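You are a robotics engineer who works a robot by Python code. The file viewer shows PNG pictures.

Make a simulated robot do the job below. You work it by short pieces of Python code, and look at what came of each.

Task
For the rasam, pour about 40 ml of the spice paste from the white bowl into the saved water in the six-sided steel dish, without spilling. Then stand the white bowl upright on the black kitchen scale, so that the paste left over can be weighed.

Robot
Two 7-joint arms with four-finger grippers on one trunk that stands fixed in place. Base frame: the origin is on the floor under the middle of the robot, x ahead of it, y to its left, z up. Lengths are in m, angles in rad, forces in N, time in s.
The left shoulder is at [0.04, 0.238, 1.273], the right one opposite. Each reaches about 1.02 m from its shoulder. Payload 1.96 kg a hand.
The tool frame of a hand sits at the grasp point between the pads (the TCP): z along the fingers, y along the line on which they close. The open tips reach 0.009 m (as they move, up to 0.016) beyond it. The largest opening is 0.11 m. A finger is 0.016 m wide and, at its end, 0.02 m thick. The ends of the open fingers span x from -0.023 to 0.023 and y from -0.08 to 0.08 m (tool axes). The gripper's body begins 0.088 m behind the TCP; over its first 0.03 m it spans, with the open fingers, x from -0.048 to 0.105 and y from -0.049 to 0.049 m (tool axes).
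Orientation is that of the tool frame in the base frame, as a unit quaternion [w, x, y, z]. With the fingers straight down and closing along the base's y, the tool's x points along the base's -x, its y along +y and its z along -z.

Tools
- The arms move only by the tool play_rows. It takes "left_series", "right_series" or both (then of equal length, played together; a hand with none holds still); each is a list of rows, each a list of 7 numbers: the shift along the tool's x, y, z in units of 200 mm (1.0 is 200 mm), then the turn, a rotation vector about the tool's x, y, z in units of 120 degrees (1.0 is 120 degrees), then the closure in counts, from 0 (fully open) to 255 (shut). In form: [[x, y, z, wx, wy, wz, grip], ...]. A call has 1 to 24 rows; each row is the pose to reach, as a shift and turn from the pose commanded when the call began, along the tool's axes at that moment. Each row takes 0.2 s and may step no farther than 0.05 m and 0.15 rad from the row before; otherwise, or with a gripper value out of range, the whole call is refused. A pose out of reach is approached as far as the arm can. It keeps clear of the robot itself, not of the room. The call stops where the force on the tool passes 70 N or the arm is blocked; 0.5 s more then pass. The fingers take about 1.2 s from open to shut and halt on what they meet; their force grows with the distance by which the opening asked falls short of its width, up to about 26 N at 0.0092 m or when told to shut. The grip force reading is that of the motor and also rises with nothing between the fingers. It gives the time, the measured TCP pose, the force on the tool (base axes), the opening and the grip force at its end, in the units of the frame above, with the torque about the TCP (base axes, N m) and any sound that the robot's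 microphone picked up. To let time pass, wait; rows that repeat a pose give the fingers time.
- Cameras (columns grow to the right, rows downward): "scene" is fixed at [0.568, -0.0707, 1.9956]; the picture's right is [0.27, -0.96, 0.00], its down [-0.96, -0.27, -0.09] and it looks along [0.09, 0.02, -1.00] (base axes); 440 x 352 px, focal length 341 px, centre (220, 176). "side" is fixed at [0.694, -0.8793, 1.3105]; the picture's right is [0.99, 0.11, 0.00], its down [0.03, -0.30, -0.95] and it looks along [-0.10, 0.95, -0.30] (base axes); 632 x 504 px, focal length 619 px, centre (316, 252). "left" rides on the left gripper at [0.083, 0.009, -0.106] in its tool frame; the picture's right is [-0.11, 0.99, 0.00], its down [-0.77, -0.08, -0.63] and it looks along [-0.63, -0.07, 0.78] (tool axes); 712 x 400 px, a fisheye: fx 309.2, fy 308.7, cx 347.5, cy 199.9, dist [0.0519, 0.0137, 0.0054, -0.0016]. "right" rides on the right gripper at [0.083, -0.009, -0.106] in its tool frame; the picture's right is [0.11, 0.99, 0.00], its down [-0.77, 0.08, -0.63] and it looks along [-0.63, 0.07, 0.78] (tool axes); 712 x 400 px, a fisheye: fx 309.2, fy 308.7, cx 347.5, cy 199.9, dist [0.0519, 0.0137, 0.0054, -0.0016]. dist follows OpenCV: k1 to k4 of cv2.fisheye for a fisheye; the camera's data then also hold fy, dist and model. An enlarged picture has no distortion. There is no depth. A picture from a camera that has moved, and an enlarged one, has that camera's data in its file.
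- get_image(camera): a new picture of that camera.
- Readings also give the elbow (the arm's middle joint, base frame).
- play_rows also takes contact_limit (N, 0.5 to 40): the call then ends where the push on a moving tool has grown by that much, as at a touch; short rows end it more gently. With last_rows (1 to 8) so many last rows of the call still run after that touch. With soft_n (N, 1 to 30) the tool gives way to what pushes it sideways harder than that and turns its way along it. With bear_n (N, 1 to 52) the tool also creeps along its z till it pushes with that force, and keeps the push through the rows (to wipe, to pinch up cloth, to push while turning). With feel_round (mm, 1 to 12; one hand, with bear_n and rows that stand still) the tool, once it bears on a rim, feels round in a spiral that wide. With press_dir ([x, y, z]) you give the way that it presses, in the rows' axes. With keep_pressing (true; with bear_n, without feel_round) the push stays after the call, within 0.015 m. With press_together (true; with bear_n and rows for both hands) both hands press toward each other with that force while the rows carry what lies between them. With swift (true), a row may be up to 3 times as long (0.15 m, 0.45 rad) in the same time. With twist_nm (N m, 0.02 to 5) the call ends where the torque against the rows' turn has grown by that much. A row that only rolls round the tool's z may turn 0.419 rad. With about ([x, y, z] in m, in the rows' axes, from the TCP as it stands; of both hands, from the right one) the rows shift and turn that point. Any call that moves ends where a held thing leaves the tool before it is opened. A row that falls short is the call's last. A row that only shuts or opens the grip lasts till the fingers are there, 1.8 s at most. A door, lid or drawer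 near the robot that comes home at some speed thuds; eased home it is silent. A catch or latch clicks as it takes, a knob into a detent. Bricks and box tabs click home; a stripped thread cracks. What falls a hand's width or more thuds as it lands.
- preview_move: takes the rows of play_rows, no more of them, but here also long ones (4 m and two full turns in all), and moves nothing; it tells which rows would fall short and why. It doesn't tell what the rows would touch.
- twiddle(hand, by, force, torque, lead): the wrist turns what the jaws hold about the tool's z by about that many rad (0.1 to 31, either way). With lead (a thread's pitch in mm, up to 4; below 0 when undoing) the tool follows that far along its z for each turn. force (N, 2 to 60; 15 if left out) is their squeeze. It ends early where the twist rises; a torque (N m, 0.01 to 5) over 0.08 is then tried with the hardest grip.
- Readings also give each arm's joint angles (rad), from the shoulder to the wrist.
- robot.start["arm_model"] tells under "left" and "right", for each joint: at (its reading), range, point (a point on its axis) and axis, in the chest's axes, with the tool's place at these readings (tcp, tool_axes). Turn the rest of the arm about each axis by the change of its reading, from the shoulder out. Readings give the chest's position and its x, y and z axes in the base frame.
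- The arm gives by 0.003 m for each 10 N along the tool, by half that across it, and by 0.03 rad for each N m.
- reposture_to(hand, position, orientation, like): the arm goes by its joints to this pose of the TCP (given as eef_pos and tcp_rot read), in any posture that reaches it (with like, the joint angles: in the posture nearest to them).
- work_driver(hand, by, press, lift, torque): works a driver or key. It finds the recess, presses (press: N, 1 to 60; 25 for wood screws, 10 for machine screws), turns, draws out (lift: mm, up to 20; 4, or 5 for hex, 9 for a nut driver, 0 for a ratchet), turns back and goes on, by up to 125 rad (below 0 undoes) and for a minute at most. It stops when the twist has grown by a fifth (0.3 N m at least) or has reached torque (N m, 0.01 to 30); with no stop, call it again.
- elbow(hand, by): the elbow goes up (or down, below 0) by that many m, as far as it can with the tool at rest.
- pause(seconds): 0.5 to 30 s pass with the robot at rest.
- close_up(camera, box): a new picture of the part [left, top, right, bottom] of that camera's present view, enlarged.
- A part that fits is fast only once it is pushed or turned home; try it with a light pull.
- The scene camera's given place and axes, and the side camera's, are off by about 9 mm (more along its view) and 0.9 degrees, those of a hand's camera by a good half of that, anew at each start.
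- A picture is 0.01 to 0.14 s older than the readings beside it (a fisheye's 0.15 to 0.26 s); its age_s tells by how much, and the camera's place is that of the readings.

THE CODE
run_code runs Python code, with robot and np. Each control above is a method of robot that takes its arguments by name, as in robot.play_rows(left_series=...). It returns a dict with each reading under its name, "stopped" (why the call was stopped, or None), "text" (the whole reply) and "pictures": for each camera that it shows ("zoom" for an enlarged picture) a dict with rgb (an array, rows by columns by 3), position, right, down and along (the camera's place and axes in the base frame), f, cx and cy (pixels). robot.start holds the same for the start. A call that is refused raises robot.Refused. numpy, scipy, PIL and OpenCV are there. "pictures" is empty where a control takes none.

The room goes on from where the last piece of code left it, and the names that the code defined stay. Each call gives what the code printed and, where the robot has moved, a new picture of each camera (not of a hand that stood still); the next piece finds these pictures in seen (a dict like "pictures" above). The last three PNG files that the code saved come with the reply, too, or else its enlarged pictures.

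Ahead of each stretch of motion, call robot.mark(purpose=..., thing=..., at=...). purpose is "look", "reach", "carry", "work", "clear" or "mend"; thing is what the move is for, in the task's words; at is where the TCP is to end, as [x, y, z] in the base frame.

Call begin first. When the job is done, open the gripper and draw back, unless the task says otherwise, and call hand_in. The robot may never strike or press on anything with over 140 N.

Request:
begin()

```text
The code runs in /workdir/runs/start0.
time: 0.0
left_eef_pos: [0.3519, 0.095, 1.2578]
left_tcp_rot: [0.0, 0.045, 0.999, 0.0]
left_ft_force: [-0.3, -0.6, 0.7]
left_wrist_torque: [0.02, 0.03, -0.01]
left_grip_width: 0.11
left_finger_force: 0.0
left_joint angles: [1.885, 0.503, -1.234, 2.262, -1.803, 2.178, -2.14]
left_elbow: [0.4209, 0.4228, 1.4076]
right_eef_pos: [0.3806, -0.234, 1.2596]
right_tcp_rot: [0.0, 0.046, 0.999, 0.001]
right_ft_force: [0.2, -0.2, -0.5]
right_wrist_torque: [0.02, 0.0, 0.03]
right_grip_width: 0.11
right_finger_force: 0.0
right_joint angles: [1.852, 0.866, -1.208, 2.267, -1.941, 2.386, -2.431]
right_elbow: [0.334, -0.5572, 1.3703]
chest position: [-0.0003, 0.0003, 1.2734]
chest axes: [[1.0, 0.0, 0.0], [0.0, 1.0, 0.0], [0.0, 0.0, 1.0]]
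at 0 s; pictures: scene, right, left, side
```

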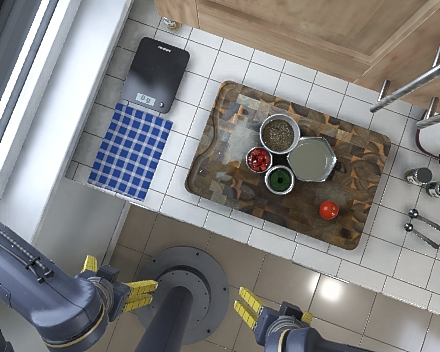

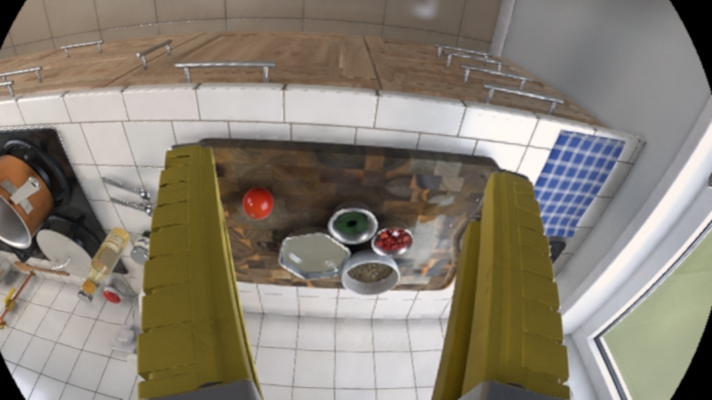

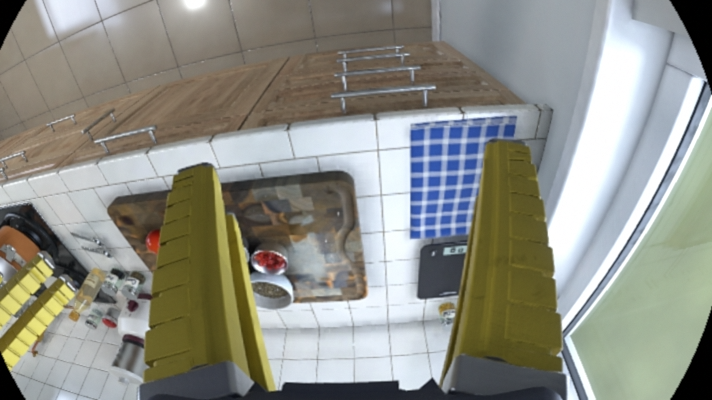

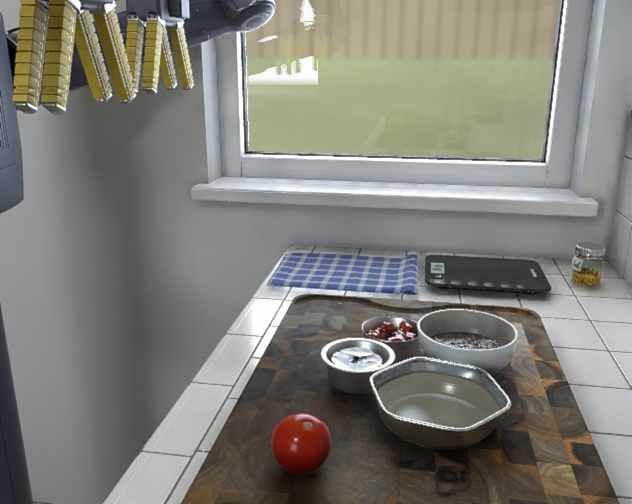

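```python
from PIL import Image
import json
print(robot.start.keys())
print(robot.start['arm_model'])
for k,v in robot.start['pictures'].items():
    print(k,{a:b for a,b in v.items() if a!='rgb'})
z1=robot.close_up(camera='scene',box=[235,100,355,196])
z2=robot.close_up(camera='side',box=[310,285,530,460])
z3=robot.close_up(camera='right',box=[270,195,430,305])
for z in (z1,z2,z3):
    print(z['text']); print({a:b for a,b in z['pictures']['zoom'].items() if a!='rgb'}, z['pictures']['zoom']['rgb'].shape)
```

```text
dict_keys(['stopped', 'text', 'time', 'left_eef_pos', 'left_tcp_rot', 'left_ft_force', 'left_wrist_torque', 'left_grip_width', 'left_finger_force', 'left_joint angles', 'left_elbow', 'right_eef_pos', 'right_tcp_rot', 'right_ft_force', 'right_wrist_torque', 'right_grip_width', 'right_finger_force', 'right_joint angles', 'right_elbow', 'chest position', 'chest axes', 'pictures', 'arm_model'])
{'left': {'at': [1.88548, 0.50265, -1.23377, 2.26125, -1.8024, 2.17869, -2.14047], 'range': [[-1.15192, 2.96706], [-0.40143, 2.56563], [-2.56563, 2.56563], [0.03491, 2.51327], [-2.86234, 2.86234], [-2.86234, 2.86234], [-3.00197, 3.00197]], 'point': [[0.04, 0.1611, 0.0], [0.04, 0.2383, 0.0], [0.1506, 0.3023, 0.036], [0.4196, 0.4241, 0.1351], [0.4175, 0.3152, 0.1712], [0.3529, 0.0946, 0.2128], [0.3529, 0.0946, 0.1578]], 'axis': [[0.0, -1.0, 0.0], [-0.3095, 0.0, 0.9509], [-0.8333, -0.4818, -0.2712], [0.4436, -0.2898, -0.8481], [0.2763, 0.9444, -0.1782], [0.7686, 0.3991, 0.5001], [0.0001, 0.0, 1.0]], 'slides': [False, False, False, False, False, False, False], 'tcp': [0.3529, 0.0946, -0.0151], 'tool_axes': [[-0.9959, 0.0906, 0.0001], [0.0906, 0.9959, 0.0], [-0.0001, 0.0, -1.0]]}, 'right': {'at': [1.8511, 0.86481, -1.20847, 2.26666, -1.94063, 2.38639, -2.43124], 'range': [[-1.15192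, 2.96706], [-0.40143, 2.56563], [-2.56563, 2.56563], [0.03491, 2.51327], [-2.86234, 2.86234], [-2.86234, 2.86234], [-3.00197, 3.00197]], 'point': [[0.04, -0.1611, 0.0], [0.04, -0.2383, 0.0], [0.1228, -0.3393, 0.0238], [0.3352, -0.555, 0.0972], [0.369, -0.4567, 0.1459], [0.3807, -0.234, 0.2153], [0.3806, -0.2339, 0.1603]], 'axis': [[0.0, -1.0, 0.0], [0.2767, 0.0, -0.961], [0.6234, -0.761, 0.1795], [-0.5179, -0.2299, 0.824], [0.05, 0.9534, 0.2974], [-0.5024, 0.7065, -0.4985], [-0.0008, 0.0018, -1.0]], 'slides': [False, False, False, False, False, False, False], 'tcp': [0.3805, -0.2336, -0.0125], 'tool_axes': [[-0.9958, 0.0919, 0.0009], [0.0919, 0.9958, 0.0017], [-0.0008, 0.0018, -1.0]]}}
scene {'position': array([ 0.568 , -0.0707,  1.9956]), 'right': array([ 0.2715, -0.9624,  0.    ]), 'down': array([-0.9584, -0.2704, -0.0915]), 'along': array([ 0.0881,  0.0248, -0.9958]), 'f': 341.2, 'cx': 220.0, 'cy': 176.0, 'age_s': 0.069}
right {'position': array([ 0.2976, -0.2359,  1.3657]), 'right': array([-0.0148,  0.9999,  0.002 ]), 'down': array([0.7768, 0.0103, 0.6297]), 'along': array([ 0.6296,  0.0108, -0.7768]), 'f': 309.2, 'cx': 347.5, 'cy': 199.9, 'fy': 308.7, 'dist': array([ 0.0519,  0.0137,  0.0054, -0.0016]), 'model': 'fisheye', 'age_s': 0.246}
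left {'position': array([0.2696, 0.1093, 1.3646]), 'right': array([ 0.1964,  0.9806, -0.0023]), 'down': array([ 0.7619, -0.1511,  0.6297]), 'along': array([ 0.6172, -0.1253, -0.7768]), 'f': 309.2, 'cx': 347.5, 'cy': 199.9, 'fy': 308.7, 'dist': array([ 0.0519,  0.0137,  0.0054, -0.0016]), 'model': 'fisheye', 'age_s': 0.247}
side {'position': array([ 0.694 , -0.8793,  1.3105]), 'right': array([0.9944, 0.1056, 0.    ]), 'down': array([ 0.0314, -0.2955, -0.9548]), 'along': array([-0.1008,  0.9495, -0.2972]), 'f': 619.0, 'cx': 316.0, 'cy': 252.0, 'age_s': 0.055}
3.67 times; it has an f, cx and cy of its own
{'position': array([ 0.568 , -0.0707,  1.9956]), 'right': array([ 0.2715, -0.9624,  0.    ]), 'down': array([-0.9584, -0.2704, -0.0915]), 'along': array([ 0.0881,  0.0248, -0.9958]), 'f': 1251.2, 'cx': -55.0, 'cy': 278.7, 'age_s': 0.069} (352, 440, 3)
2.87 times; it has an f, cx and cy of its own
{'position': array([ 0.694 , -0.8793,  1.3105]), 'right': array([0.9944, 0.1056, 0.    ]), 'down': array([ 0.0314, -0.2955, -0.9548]), 'along': array([-0.1008,  0.9495, -0.2972]), 'f': 1778.2, 'cx': 17.2, 'cy': -94.2, 'age_s': 0.055} (504, 632, 3)
4.22 times; it has an f, cx and cy of its own
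{'position': array([ 0.2976, -0.2359,  1.3657]), 'right': array([-0.0148,  0.9999,  0.002 ]), 'down': array([0.7768, 0.0103, 0.6297]), 'along': array([ 0.6296,  0.0108, -0.7768]), 'f': 1305.2, 'cx': 344.5, 'cy': 132.0, 'age_s': 0.246} (712, 712, 3)
at 0 s; pictures: 002_zoom.png, 003_zoom.png, 004_zoom.png
```

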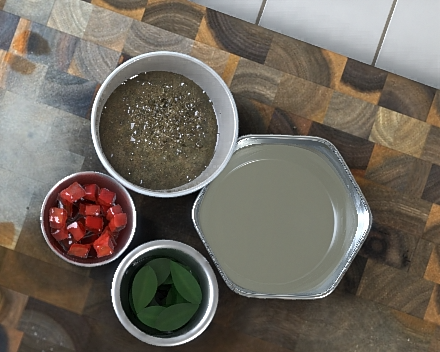

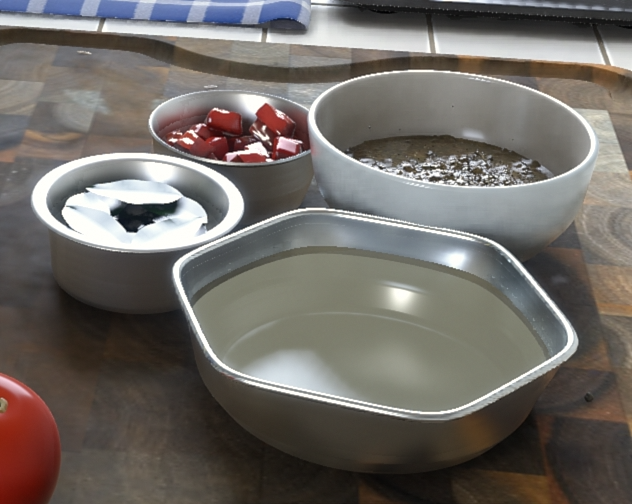

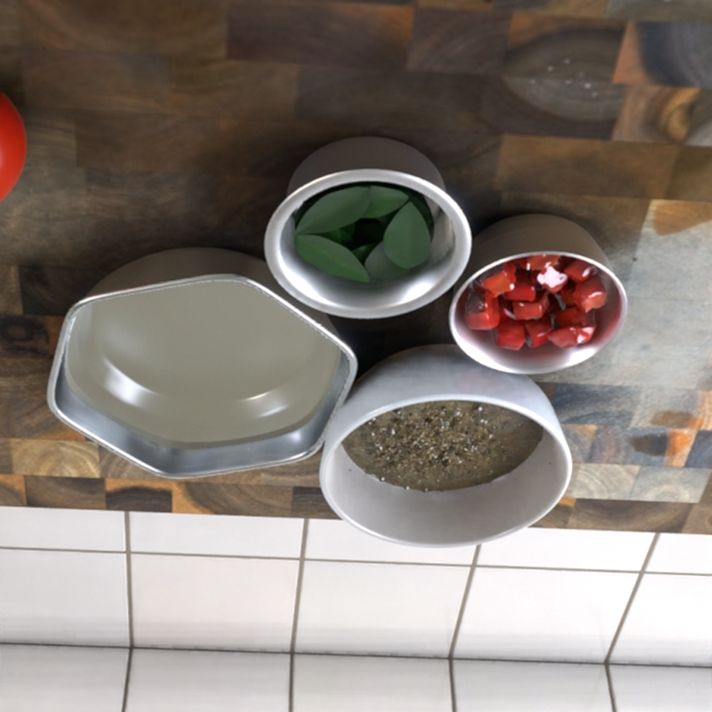

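```python
import cv2
from scipy.spatial.transform import Rotation as Rot
from scipy.optimize import least_squares
def ray(c,u,v):
    if c.get('model')=='fisheye':
        K=np.array([[c['f'],0,c['cx']],[0,c['fy'],c['cy']],[0,0,1]])
        p=cv2.fisheye.undistortPoints(np.array([[[u,v]]],float),K,np.array(c['dist']))[0,0]
    else:
        p=[(u-c['cx'])/c['f'],(v-c['cy'])/c['f']]
    d=c['right']*p[0]+c['down']*p[1]+c['along']
    return c['position'],d/np.linalg.norm(d)
def proj(c,P):
    P=np.atleast_2d(P)-c['position']
    q=np.stack([P@c['right'],P@c['down'],P@c['along']],1)
    if c.get('model')=='fisheye':
        r=np.hypot(q[:,0],q[:,1]); th=np.arctan2(r,q[:,2]); k=c['dist']
        td=th*(1+k[0]*th**2+k[1]*th**4+k[2]*th**6+k[3]*th**8)
        return np.stack([c['cx']+c['f']*td*q[:,0]/r,c['cy']+c['fy']*td*q[:,1]/r],1)
    return np.stack([c['cx']+c['f']*q[:,0]/q[:,2],c['cy']+c['f']*q[:,1]/q[:,2]],1)
def onz(c,u,v,z):
    o,d=ray(c,u,v); return o+d*(z-o[2])/d[2]
def tri(obs):
    A=np.zeros((3,3));b=np.zeros(3)
    for c,u,v in obs:
        o,d=ray(c,u,v); M=np.eye(3)-np.outer(d,d); A+=M;b+=M@o
    P=np.linalg.solve(A,b)
    return P,[float(np.linalg.norm(np.cross(P-ray(c,u,v)[0],ray(c,u,v)[1]))) for c,u,v in obs]
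def zoom(cam,box):
    return robot.close_up(camera=cam,box=box)['pictures']['zoom']
S0=robot.start['pictures']
Z1,Z2,Z3=[z['pictures']['zoom'] for z in (z1,z2,z3)]
A=zoom('scene',[243,104,316,162])
B=zoom('side',[410,295,525,387])
C=zoom('left',[225,235,315,320])
for c in (A,B,C): print(c['f'],c['cx'],c['cy'],c['rgb'].shape)
```

```text
2056.8 -138.6 435.2 (352, 440, 3)
3391.0 -514.0 -235.6 (504, 632, 3)
2174.1 942.1 -231.3 (712, 712, 3)
at 0 s; pictures: 005_zoom.png, 006_zoom.png, 007_zoom.png
```

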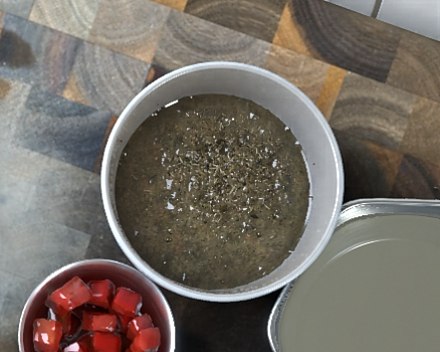

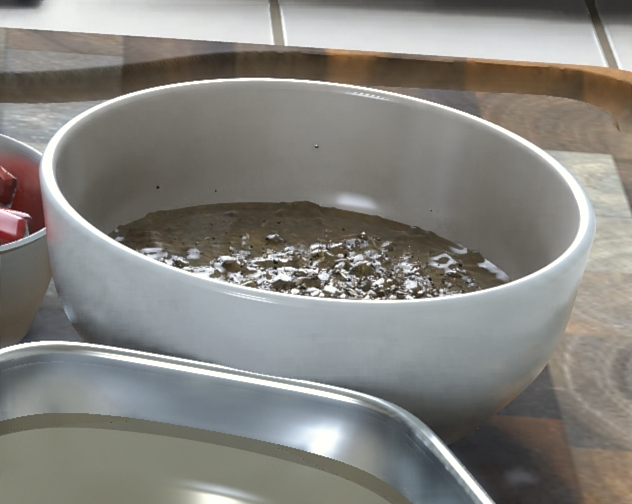

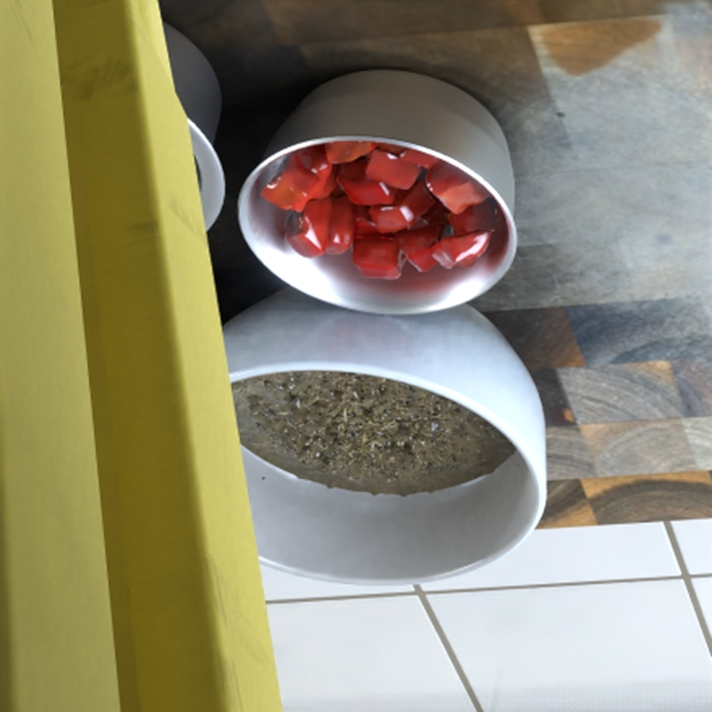

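```python
rimA=[(101,180),(222,61),(344,183),(222,301),(136,96),(309,97),(309,267),(136,266)]
rimB=[(41,170),(260,77),(596,224),(100,104),(500,128),(400,95)]
rimR=[(320,472),(572,462),(450,391),(450,547)]
rimL=[(546,490),(400,584),(310,363),(270,563)]
def circ(cx,cy,z,r,n=720):
    t=np.linspace(0,2*np.pi,n);return np.stack([cx+r*np.cos(t),cy+r*np.sin(t),np.full(n,z)],1)
for nm,c,pts in (('scene',A,rimA),('side',B,rimB),('right',Z3,rimR),('left',C,rimL)):
    for z in (0.95,0.97,0.99,1.01):
        P=np.array([onz(c,u,v,z) for u,v in pts])
        r=least_squares(lambda p:np.hypot(P[:,0]-p[0],P[:,1]-p[1])-p[2],[.8,-.2,.06])
        print(nm,z,r.x.round(4),np.abs(r.fun).max().round(4))
big=lambda c,s:Image.fromarray(c['rgb']).resize((c['rgb'].shape[1]*s,c['rgb'].shape[0]*s),Image.LANCZOS)
big(S0['scene'],3).save('s.png');big(S0['right'],2).save('r.png');big(S0['left'],2).save('l.png')
```

```text
scene 0.95 [ 0.8382 -0.1883  0.063 ] 0.0005
scene 0.97 [ 0.833  -0.186   0.0618] 0.0005
scene 0.99 [ 0.8279 -0.1838  0.0606] 0.0005
scene 1.01 [ 0.8227 -0.1815  0.0594] 0.0005
side 0.95 [ 0.8203 -0.0637  0.0689] 0.0014
side 0.97 [ 0.8133 -0.109   0.0651] 0.0013
side 0.99 [ 0.8063 -0.1542  0.0613] 0.0012
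side 1.01 [ 0.7993 -0.1995  0.0574] 0.0011
right 0.95 [ 0.863  -0.174   0.0659] 0.0004
right 0.97 [ 0.8358 -0.177   0.0627] 0.0004
right 0.99 [ 0.8086 -0.18    0.0595] 0.0004
right 1.01 [ 0.7814 -0.183   0.0563] 0.0004
left 0.95 [ 0.8607 -0.2106  0.0643] 0.0006
left 0.97 [ 0.8322 -0.1952  0.0612] 0.0006
left 0.99 [ 0.8037 -0.1798  0.0581] 0.0005
left 1.01 [ 0.7752 -0.1643  0.055 ] 0.0005
at 0 s; pictures: s.png, r.png, l.png
```

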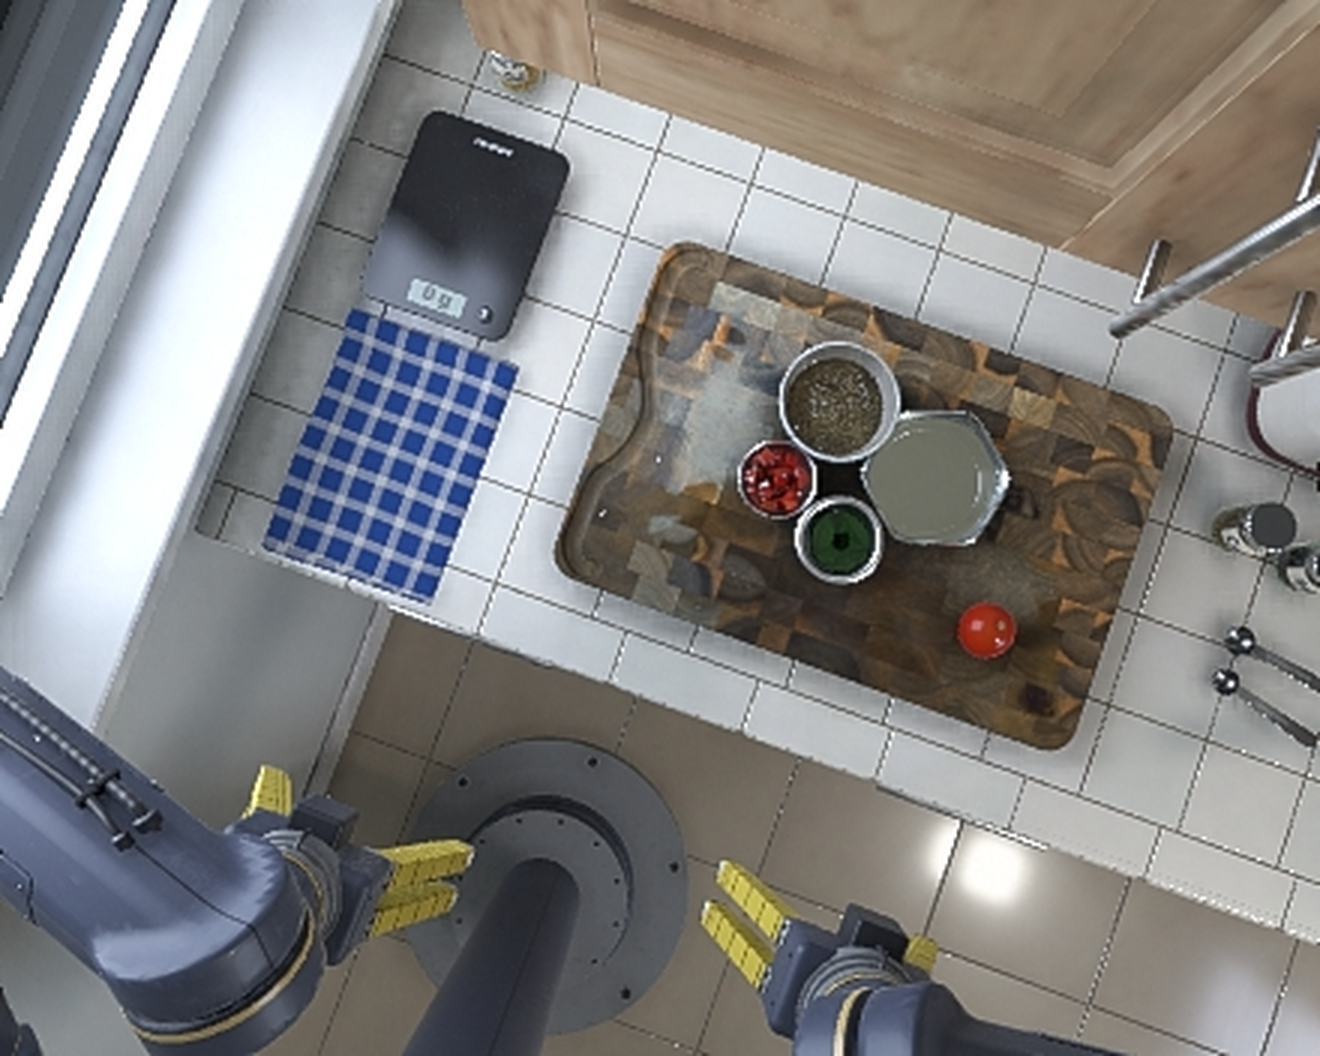

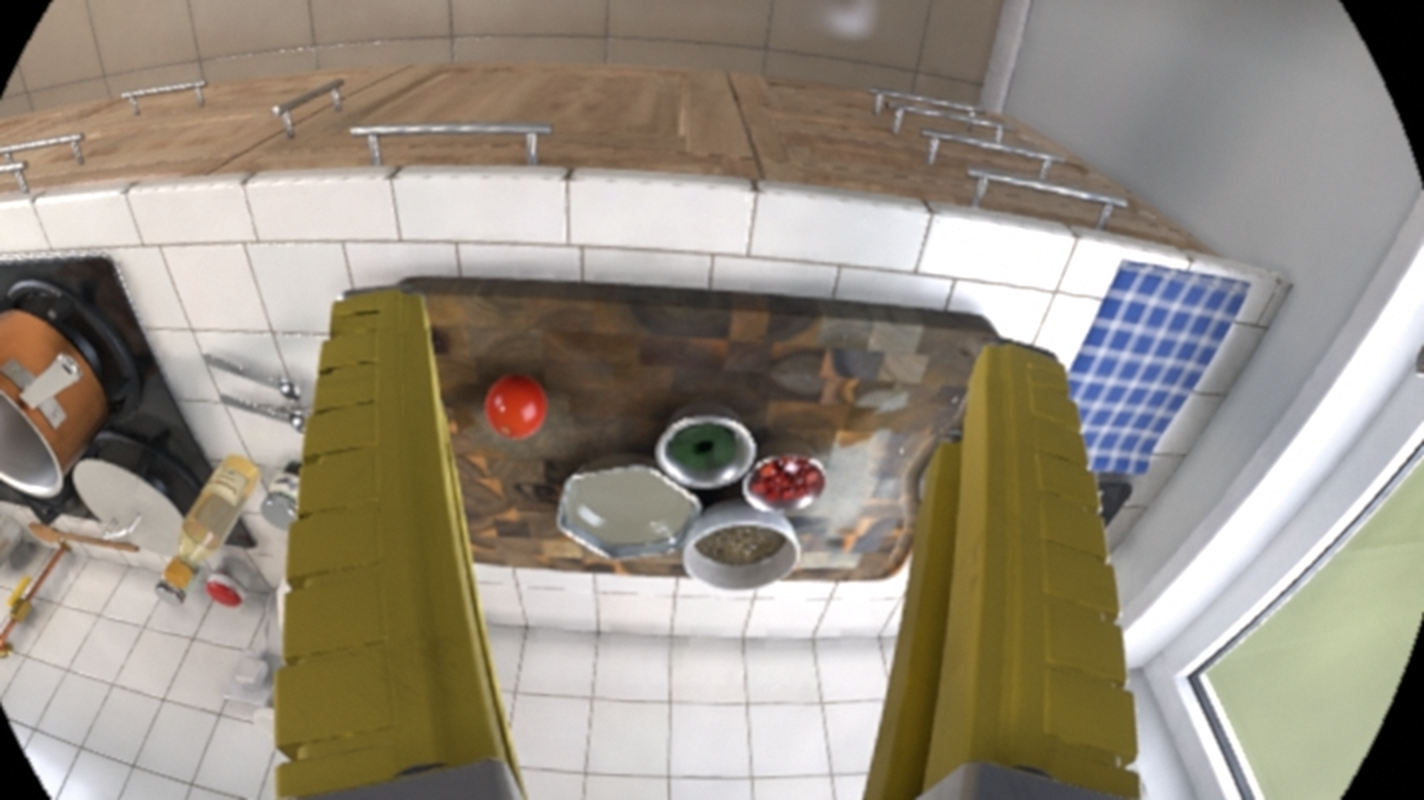

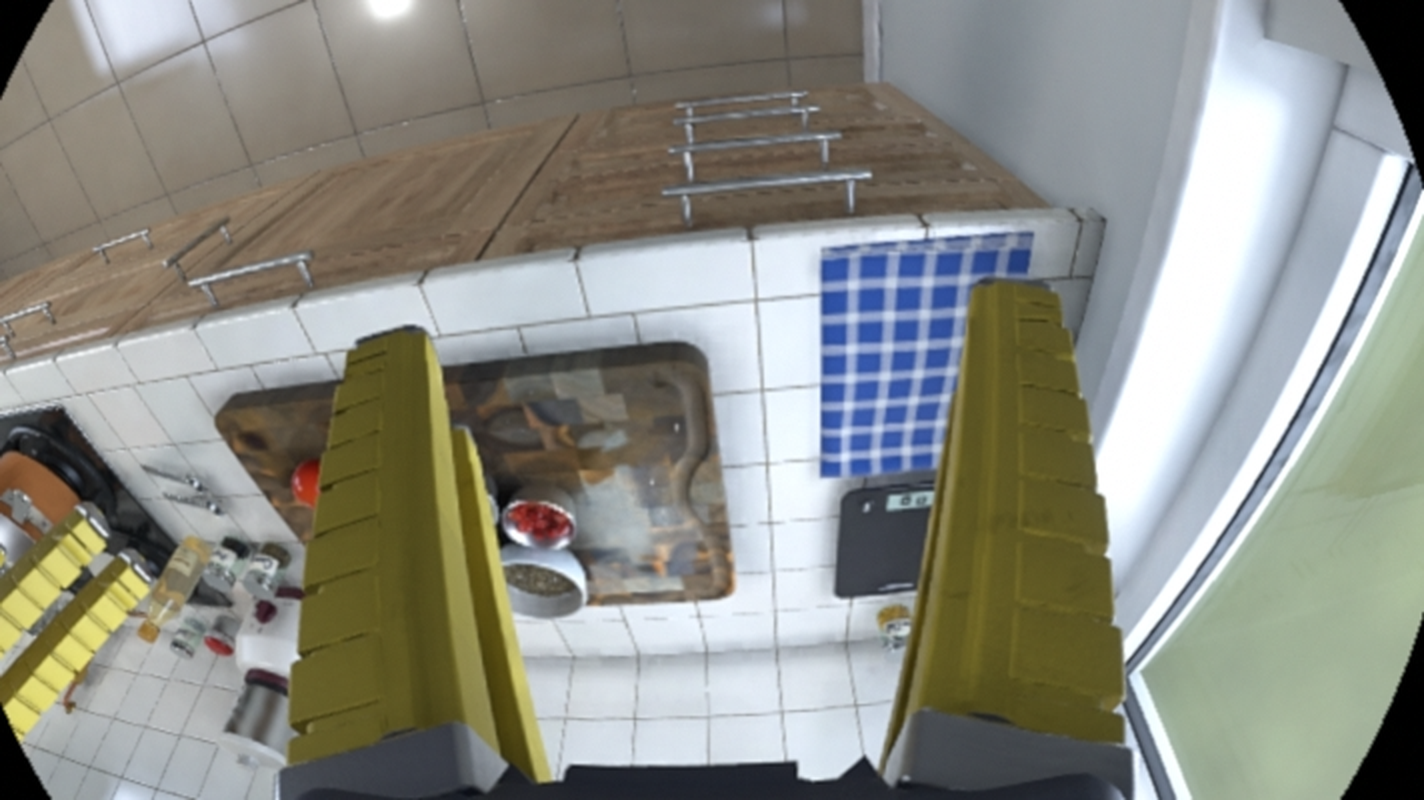

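```python
import time
def tiles(cam,x0,y0,x1,y1,w,h):
    out=[]
    for y in np.arange(y0,y1-1,h*0.9):
        for x in np.arange(x0,x1-1,w*0.9):
            W,H={'scene':(440,352),'side':(632,504)}.get(cam,(712,400))
            xx=min(x,W-w);yy=min(y,H-h)
            out.append(zoom(cam,[int(xx),int(yy),int(xx+w),int(yy+h)]))
    return out
t=time.time()
T={'scene':tiles('scene',60,10,420,290,110,88),'side':tiles('side',110,235,600,480,210,168),
   'right':tiles('right',60,70,620,310,140,140),'left':tiles('left',100,90,560,330,140,140)}
print(time.time()-t,{k:len(v) for k,v in T.items()})
def ortho(ts,z,x0=0.4,x1=1.12,y0=-0.75,y1=0.5,s=0.001,fix=None):
    xs=np.arange(x1,x0,-s);ys=np.arange(y1,y0,-s)
    Y,X=np.meshgrid(ys,xs);P=np.stack([X.ravel(),Y.ravel(),np.full(X.size,z)],1)
    img=np.zeros(X.shape+(3,),np.uint8);best=np.full(X.shape,1e9)
    for c in ts:
        if fix: c=fix(c)
        uv=proj(c,P).reshape(X.shape+(2,)).astype(np.float32);H,W=c['rgb'].shape[:2]
        d=np.maximum(abs(uv[...,0]/W-.5),abs(uv[...,1]/H-.5))
        m=(d<.495)&(d<best)&(((P-c['position'])@c['along']).reshape(X.shape)>0)
        im=cv2.remap(c['rgb'],uv[...,0]-.5,uv[...,1]-.5,cv2.INTER_LINEAR)
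        img[m]=im[m];best[m]=d[m]
    return img
O={k:ortho(v,0.90) for k,v in T.items()}
Image.fromarray(np.vstack([O['scene'],O['side']])).save('o1.png')
Image.fromarray(np.vstack([O['right'],O['left']])).save('o2.png')
```

```text
34.42765498161316 {'scene': 16, 'side': 6, 'right': 10, 'left': 8}
at 0 s; pictures: o1.png, o2.png
```

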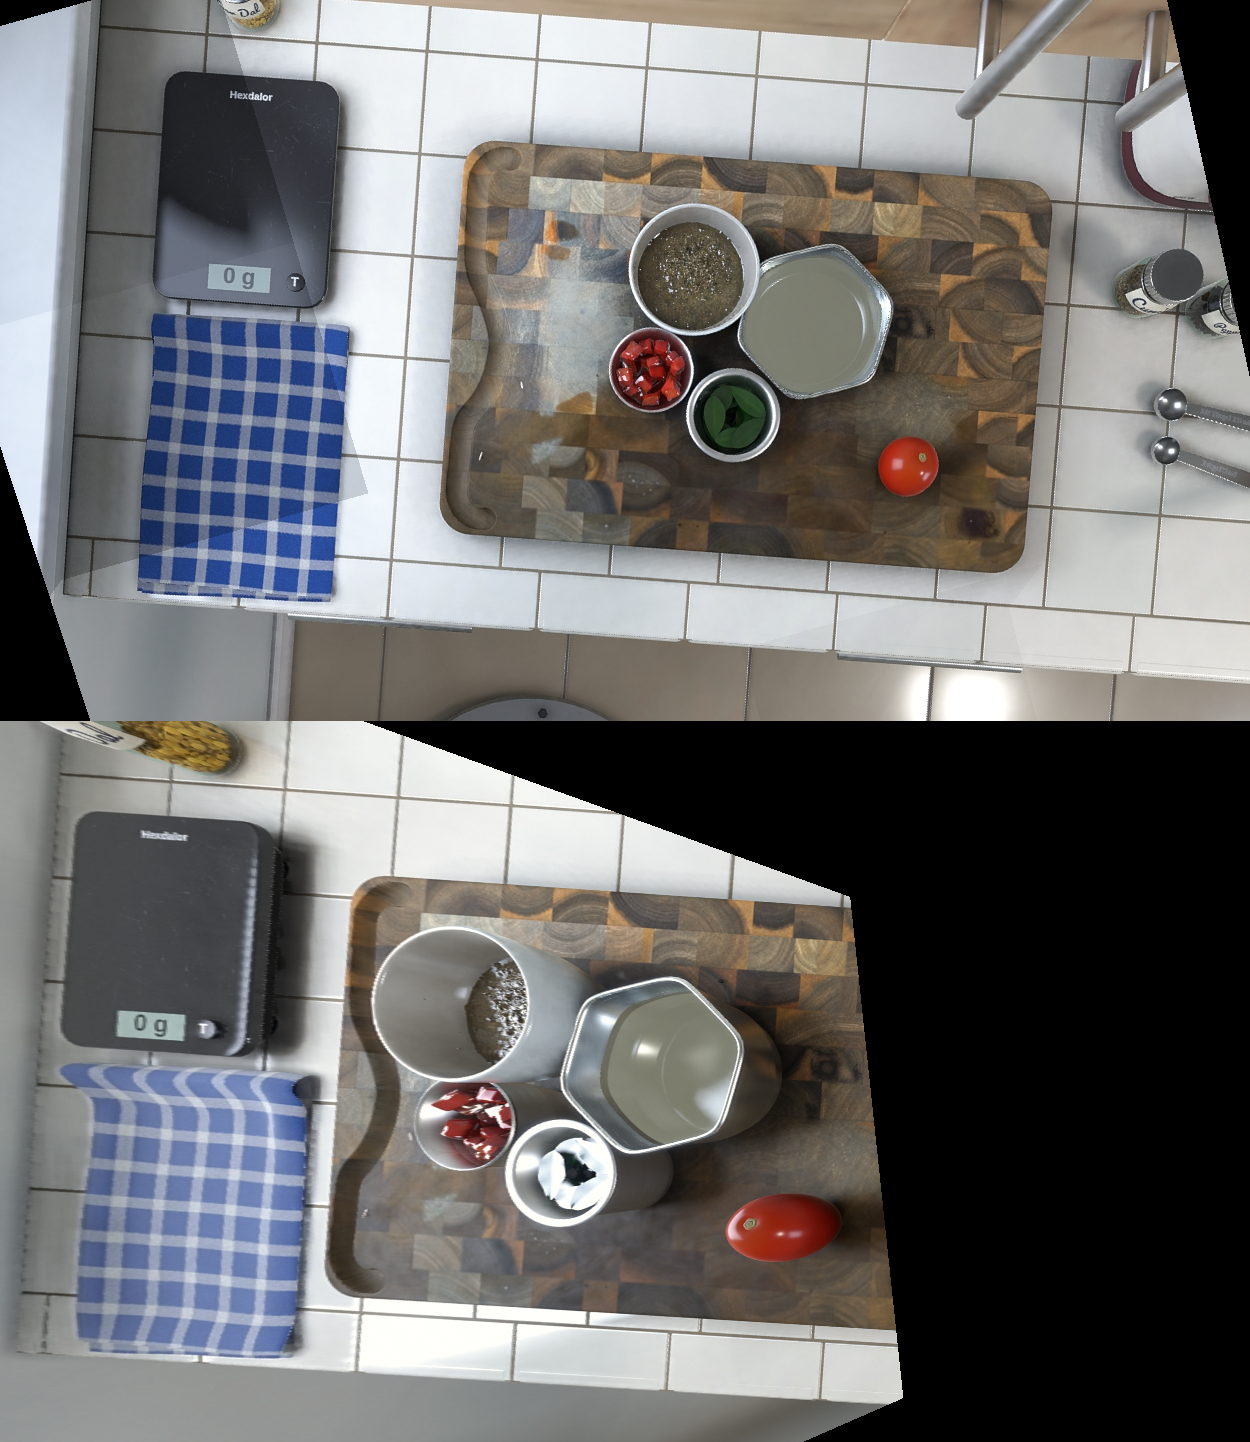

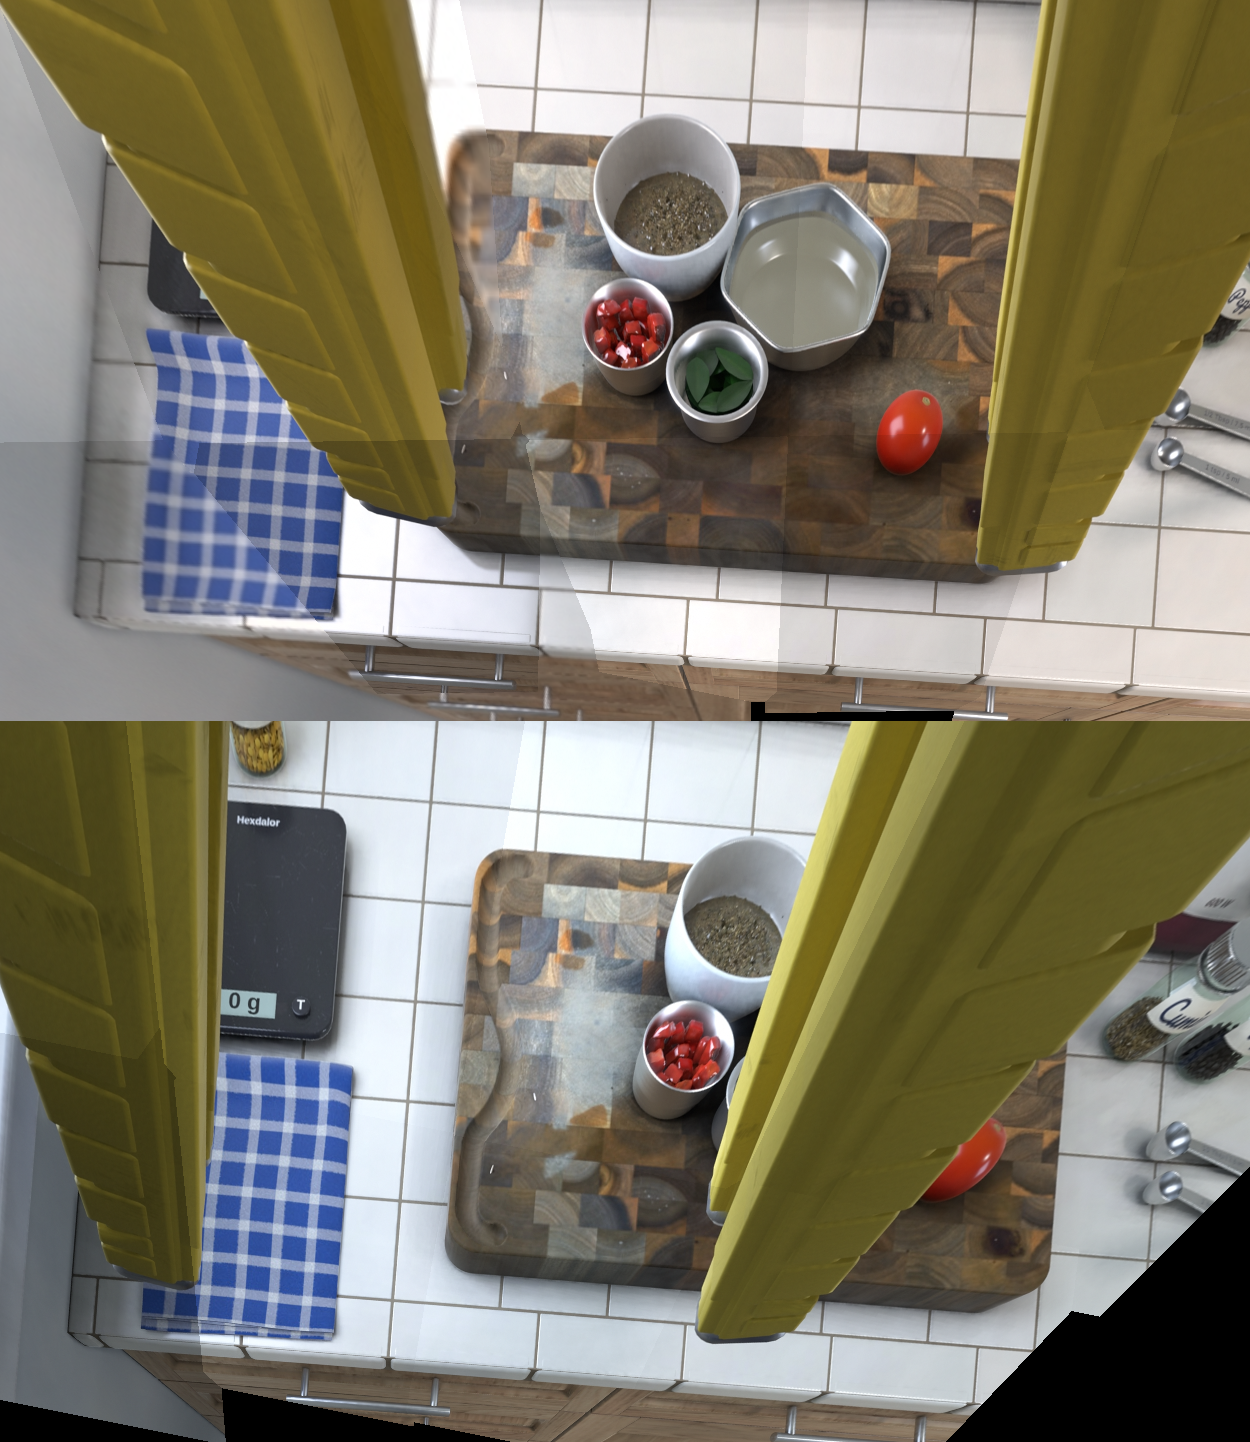

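```python
pts={
'c1':dict(scene=(426,50),side=(399,77),left=(431,80)),
'c2':dict(scene=(536,57),side=(511,85),right=(535,89),left=(539,90)),
'c3':dict(scene=(647,66),side=(623,94),right=(642,95),left=(647,99)),
'c4':dict(scene=(757,75),right=(750,101),left=(755,108)),
'c5':dict(scene=(867,84),right=(859,107)),
'c6':dict(scene=(316,43),side=(286,68),left=(324,71)),
'c7':dict(scene=(391,561),side=(361,592),right=(394,579),left=(394,578)),
'c8':dict(scene=(540,572),side=(515,602),right=(541,588),left=(540,592)),
'c9':dict(scene=(689,583),side=(670,612),right=(688,599),left=(688,605)),
'c10':dict(scene=(838,594),side=(824,621),right=(836,608),left=(834,616)),
'c11':dict(scene=(987,604),right=(985,618),left=(981,627)),
'c12':dict(scene=(412,257),left=(416,281)),
'c13':dict(scene=(398,460),left=(401,480)),
'c14':dict(scene=(93,540),side=(48,573),right=(103,562),left=(98,555)),
'c15':dict(scene=(1160,514),right=(1160,527)),
'b1':dict(scene=(521,384),side=(409,415),right=(505,374),left=(535,375)),
'b2':dict(scene=(481,455),side=(364,491),right=(463,448),left=(492,447)),
'b3':dict(scene=(530,177),side=(421,192),right=(514,163),left=(546,163)),
'b4':dict(scene=(874,202),side=(795,218),right=(868,183)),
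's1':dict(scene=(296,282),side=(207,308),left=(301,284)),
's2':dict(scene=(251,96),side=(164,115),left=(258,100)),
't1':dict(scene=(922,457),side=(750,503),right=(926,401)),
}
cams=['scene','side','right','left']
def o2w(u,v): return np.array([1.12-v*.001,0.5-u*.001,0.9])
obs=[(n,k,proj(S0[k],o2w(*uv))[0]) for n,d in pts.items() for k,uv in d.items()]
def fixc(c,p):  # p: correction in camera's own axes
    M=np.stack([c['right'],c['down'],c['along']],1); U,_,Vt=np.linalg.svd(M);M=U@Vt
    M2=M@Rot.from_rotvec(p[3:]).as_matrix(); c=dict(c)
    c['position']=c['position']+M@p[:3];c['right'],c['down'],c['along']=M2.T;return c
names=list(pts)
def unpack(x):
    cp={k:x[6*i:6*i+6] for i,k in enumerate(cams)}
    zs=dict(zip('cbst',x[24:28]));rim=x[28:32]
    P={n:np.array([*x[32+2*i:34+2*i],zs[n[0]]]) for i,n in enumerate(names)}
    return cp,zs,rim,P
def res(x):
    cp,zs,rim,P=unpack(x);r=[]
    C_={k:fixc(S0[k],cp[k]) for k in cams}
    for n,k,uv in obs: r+=list((proj(C_[k],P[n])[0]-uv)/0.4)
    for k in cams:
        s=1 if k in('scene','side') else .55
        r+=list(cp[k][:3]/(np.array([.005,.005,.008])*s))+list(cp[k][3:]/(.009*s))
    for k,c,pp in (('scene',A,rimA),('side',B,rimB),('right',Z3,rimR),('left',C,rimL)):
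        c=fixc(c,cp[k])
        for u,v in pp:
            Q=onz(c,u,v,rim[2]);r.append((np.hypot(*(Q[:2]-rim[:2]))-rim[3])/.001)
    return np.array(r)
x0=np.r_[np.zeros(24),.9,.925,.92,.98,.82,-.18,.98,.06,np.concatenate([o2w(*pts[n]['scene'])[:2] for n in names])]
sol=least_squares(res,x0,x_scale='jac');CP,zs,rim,P=unpack(sol.x)
print(sol.cost,len(sol.fun),np.abs(sol.fun).max());print({k:v.round(4) for k,v in CP.items()});print(zs,rim)
print(np.sqrt(np.diag(np.linalg.inv(sol.jac.T@sol.jac)))[24:32])
print({k:v.round(3) for k,v in P.items()})
F=lambda k,c:fixc(c,CP[k])
print(proj(F('scene',S0['scene']),[0,0,0.02])*3)
```

```text
34.296828829636596 190 2.376310466449072
{'scene': array([-0.0046, -0.0046,  0.0088, -0.0214,  0.0006, -0.0008]), 'side': array([ 0.0005,  0.0011,  0.0026, -0.0086,  0.0069, -0.0003]), 'right': array([-0.0018, -0.001 , -0.0033, -0.0026,  0.0002,  0.0068]), 'left': array([-0.0001,  0.0009, -0.0012, -0.0039, -0.0008, -0.0081])}
{'c': np.float64(0.903352265667855), 'b': np.float64(0.9390936977616973), 's': np.float64(0.9228062211797743), 't': np.float64(0.9871819147386285)} [ 0.80749199 -0.18187508  0.993669    0.05941204]
[0.00347908 0.00331873 0.00344883 0.00314232 0.00336439 0.00243462
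 0.00309689 0.00042637]
{'c1': array([1.041, 0.07 , 0.903]), 'c2': array([ 1.033, -0.038,  0.903]), 'c3': array([ 1.024, -0.145,  0.903]), 'c4': array([ 1.018, -0.254,  0.903]), 'c5': array([ 1.01 , -0.362,  0.903]), 'c6': array([1.049, 0.177, 0.903]), 'c7': array([0.542, 0.105, 0.903]), 'c8': array([ 0.531, -0.042,  0.903]), 'c9': array([ 0.519, -0.189,  0.903]), 'c10': array([ 0.509, -0.337,  0.903]), 'c11': array([ 0.498, -0.485,  0.903]), 'c12': array([0.84 , 0.084, 0.903]), 'c13': array([0.641, 0.098, 0.903]), 'c14': array([0.562, 0.399, 0.903]), 'c15': array([ 0.588, -0.658,  0.903]), 'b1': array([ 0.711, -0.024,  0.939]), 'b2': array([0.644, 0.015, 0.939]), 'b3': array([ 0.908, -0.033,  0.939]), 'b4': array([ 0.884, -0.361,  0.939]), 's1': array([0.811, 0.195, 0.923]), 's2': array([0.989, 0.237, 0.923]), 't1': array([ 0.639, -0.393,  0.987])}
[[543.26472888 884.02752452]]
at 0 s; pictures: none, as the robot has not moved
```

```python
cA,cB,cC,c1,c2,c3=F('scene',A),F('side',B),F('left',C),F('scene',Z1),F('side',Z2),F('right',Z3)
def fitcirc(data,x0):
    def r(p):
        return np.array([np.hypot(*(onz(c,u,v,p[2])[:2]-p[:2]))-p[3] for c,pp in data for u,v in pp])
    s=least_squares(r,x0);return s.x.round(4),np.abs(s.fun).max().round(4)
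print('paste',fitcirc([(cA,[(115,190),(212,94),(310,192),(212,289),(145,122),(281,123),(281,261)]),(cB,[(150,213),(220,203),(300,202),(380,217),(450,241),(500,268),(112,232)]),(cC,[(270,466),(330,486),(400,495),(470,482),(510,457)]),(c3,[(440,491),(380,479),(500,477),(350,456),(540,440)])],[.8,-.18,.96,.05]))
print('rim in',fitcirc([(cA,[(107,180),(222,67),(338,183),(222,295)]),(cB,[(53,170),(582,222),(380,299),(200,277),(260,82)])],[.8,-.18,.99,.055]))
print('tomato cup',fitcirc([(c1,[(40,218),(88,171),(136,219),(88,266)]),(c2,[(149,121),(220,90),(240,167)]),(c3,[(449,318),(628,303),(540,251),(535,374)]),(cC,[(238,208),(518,240),(360,136),(400,314)])],[.72,-.14,.98,.04]))
print('leaf cup',fitcirc([(c1,[(111,293),(165,240),(219,293),(165,346)]),(c2,[(31,200),(244,205),(135,153),(140,253)]),(c3,[(264,243),(472,243),(368,168),(368,319)])],[.68,-.22,.98,.04]))
hexc=[((240,137),(490,238),(315,458)),((327,139),(578,343),(168,478)),((372,220),(452,419),(48,405)),((327,296),(218,372),(72,303)),((236,293),(173,268),(238,275)),((192,213),(308,209),(357,362))]
HX=[]
for a,b,c in hexc:
    p,e=tri([(c1,*a),(c2,*b),(c3,*c)]);HX.append(p);print(p.round(4),np.round(e,4))
HX=np.array(HX);print(HX.mean(0))
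D0=zoom('side',[385,345,490,429])
D1=zoom('side',[365,345,470,429])
E0=zoom('right',[330,235,410,305])
```

```text
paste (array([ 0.8078, -0.1823,  0.9673,  0.0491]), np.float64(0.0011))
rim in (array([ 0.8076, -0.1822,  0.9944,  0.0563]), np.float64(0.0006))
tomato cup (array([ 0.7205, -0.1449,  0.9725,  0.0395]), np.float64(0.0012))
leaf cup (array([ 0.6787, -0.2214,  0.973 ,  0.0436]), np.float64(0.0007))
[ 0.8169 -0.2454  0.9768] [0.0012 0.001  0.0009]
[ 0.8359 -0.3164  0.9746] [0.0009 0.0002 0.0009]
[ 0.7833 -0.3686  0.9737] [0.0017 0.0028 0.0016]
[ 0.711  -0.3485  0.975 ] [0.0009 0.0004 0.0008]
[ 0.6942 -0.2767  0.9738] [0.0004 0.0002 0.0003]
[ 0.7476 -0.2252  0.9753] [0.0006 0.0006 0.0008]
[ 0.76480918 -0.29679844  0.97487121]
at 0 s; pictures: 048_zoom.png, 049_zoom.png, 050_zoom.png
```

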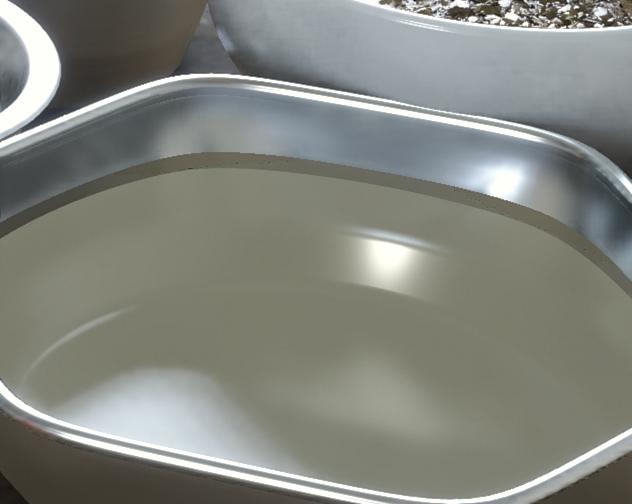

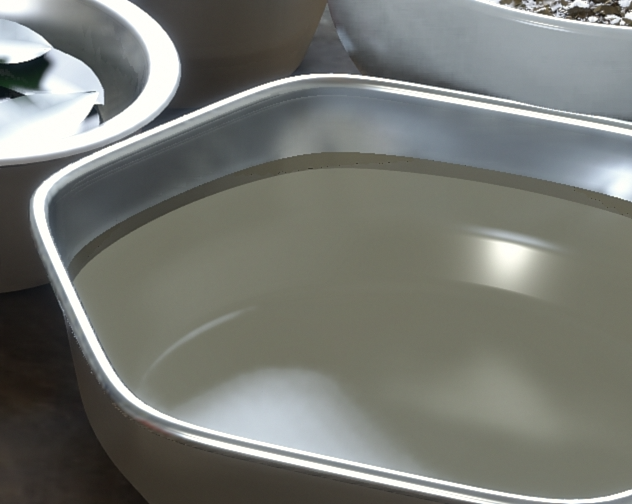

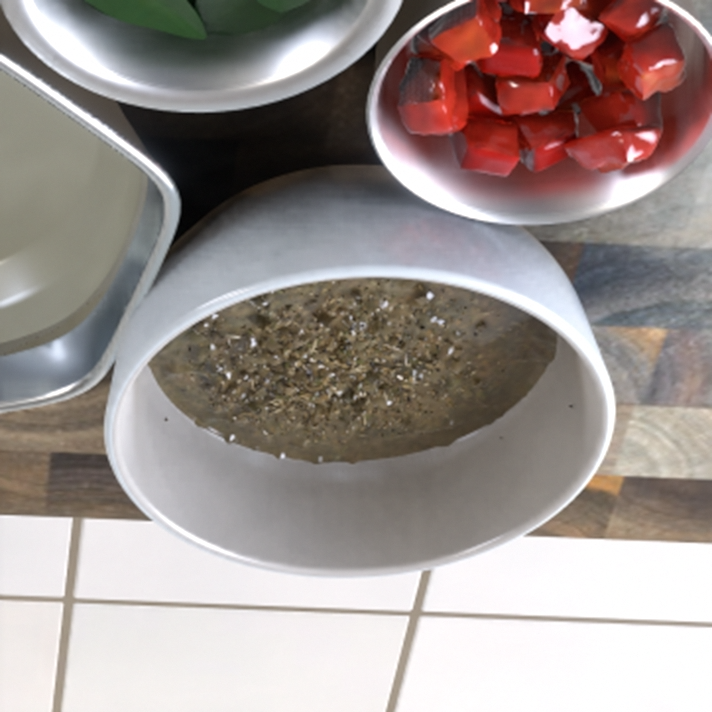

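```python
BC=np.array([0.8076,-0.1821]);ZR=0.9945
cE=F('right',E0)
sil=[(cB,[(594,240),(588,268),(577,300),(563,335),(548,365),(525,392),(495,417),(460,438),(44,220),(50,270),(60,300),(72,325),(84,340)]),
(cC,[(546,450),(540,400),(520,360),(490,325),(470,305),(224,325),(250,305),(285,288)]),
(cE,[(600,365),(580,310),(555,265),(530,232),(380,165),(330,165),(280,175),(230,198),(185,235)])]
dd=np.linspace(0,0.055,111)
RR=np.array([[np.hypot(*(onz(c,u,v,ZR-d)[:2]-BC)) for d in dd] for c,pp in sil for u,v in pp])
prof=lambda p,d:0.0595-p[0]*d-p[1]*(d/.05)**2-p[2]*(d/.05)**5
s=least_squares(lambda p:(RR-prof(p,dd)).min(1),[.1,.01,.005]);print(s.x,s.fun.round(4));print(dd[(RR-prof(s.x,dd)).argmin(1)])
PO=s.x
for d in np.arange(0,.056,.005):print(round(d,3),prof(PO,d).round(4))
W0=zoom('scene',[276,130,349,188])
def draw(c,curves,s=2,name='d.png'):
    im=np.array(big(c,s))
    for Pn,col in curves:
        uv=proj(c,Pn)*s
        for u,v in uv:
            if abs(u)<5000 and abs(v)<5000: cv2.circle(im,(int(u),int(v)),1,col,-1)
    Image.fromarray(im).save(name)
big(W0,3).save('w.png')
draw(cB,[(circ(*BC,ZR-d,prof(PO,d),120),(255,0,0)) for d in (0.001,.01,.02,.03,.04,.05)]+[(circ(*BC,.9673,.0491,120),(0,255,0))])
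```

```text
[0.06841708 0.01099312 0.00911343] [ 0.0005  0.0007  0.0006  0.0009  0.0014  0.0011  0.0006  0.0003 -0.0007
  0.0001  0.0001 -0.0001 -0.0008  0.0005  0.0012  0.0002 -0.0005  0.0008
 -0.0007 -0.0005 -0.0007 -0.0019 -0.0015 -0.001  -0.0003 -0.0003 -0.0001
  0.0001 -0.     -0.0005]
[0.0025 0.0085 0.0155 0.023  0.0295 0.035  0.04   0.0445 0.0115 0.022
 0.028  0.0325 0.0355 0.0145 0.0275 0.036  0.043  0.046  0.032  0.0375
 0.0425 0.006  0.018  0.0275 0.0335 0.0455 0.046  0.045  0.042  0.037 ]
0.0 0.0595
0.005 0.059
0.01 0.0584
0.015 0.0575
0.02 0.0563
0.025 0.0548
0.03 0.0528
0.035 0.0502
0.04 0.0467
0.045 0.0421
0.05 0.036
0.055 0.0278
at 0 s; pictures: w.png, d.png
```

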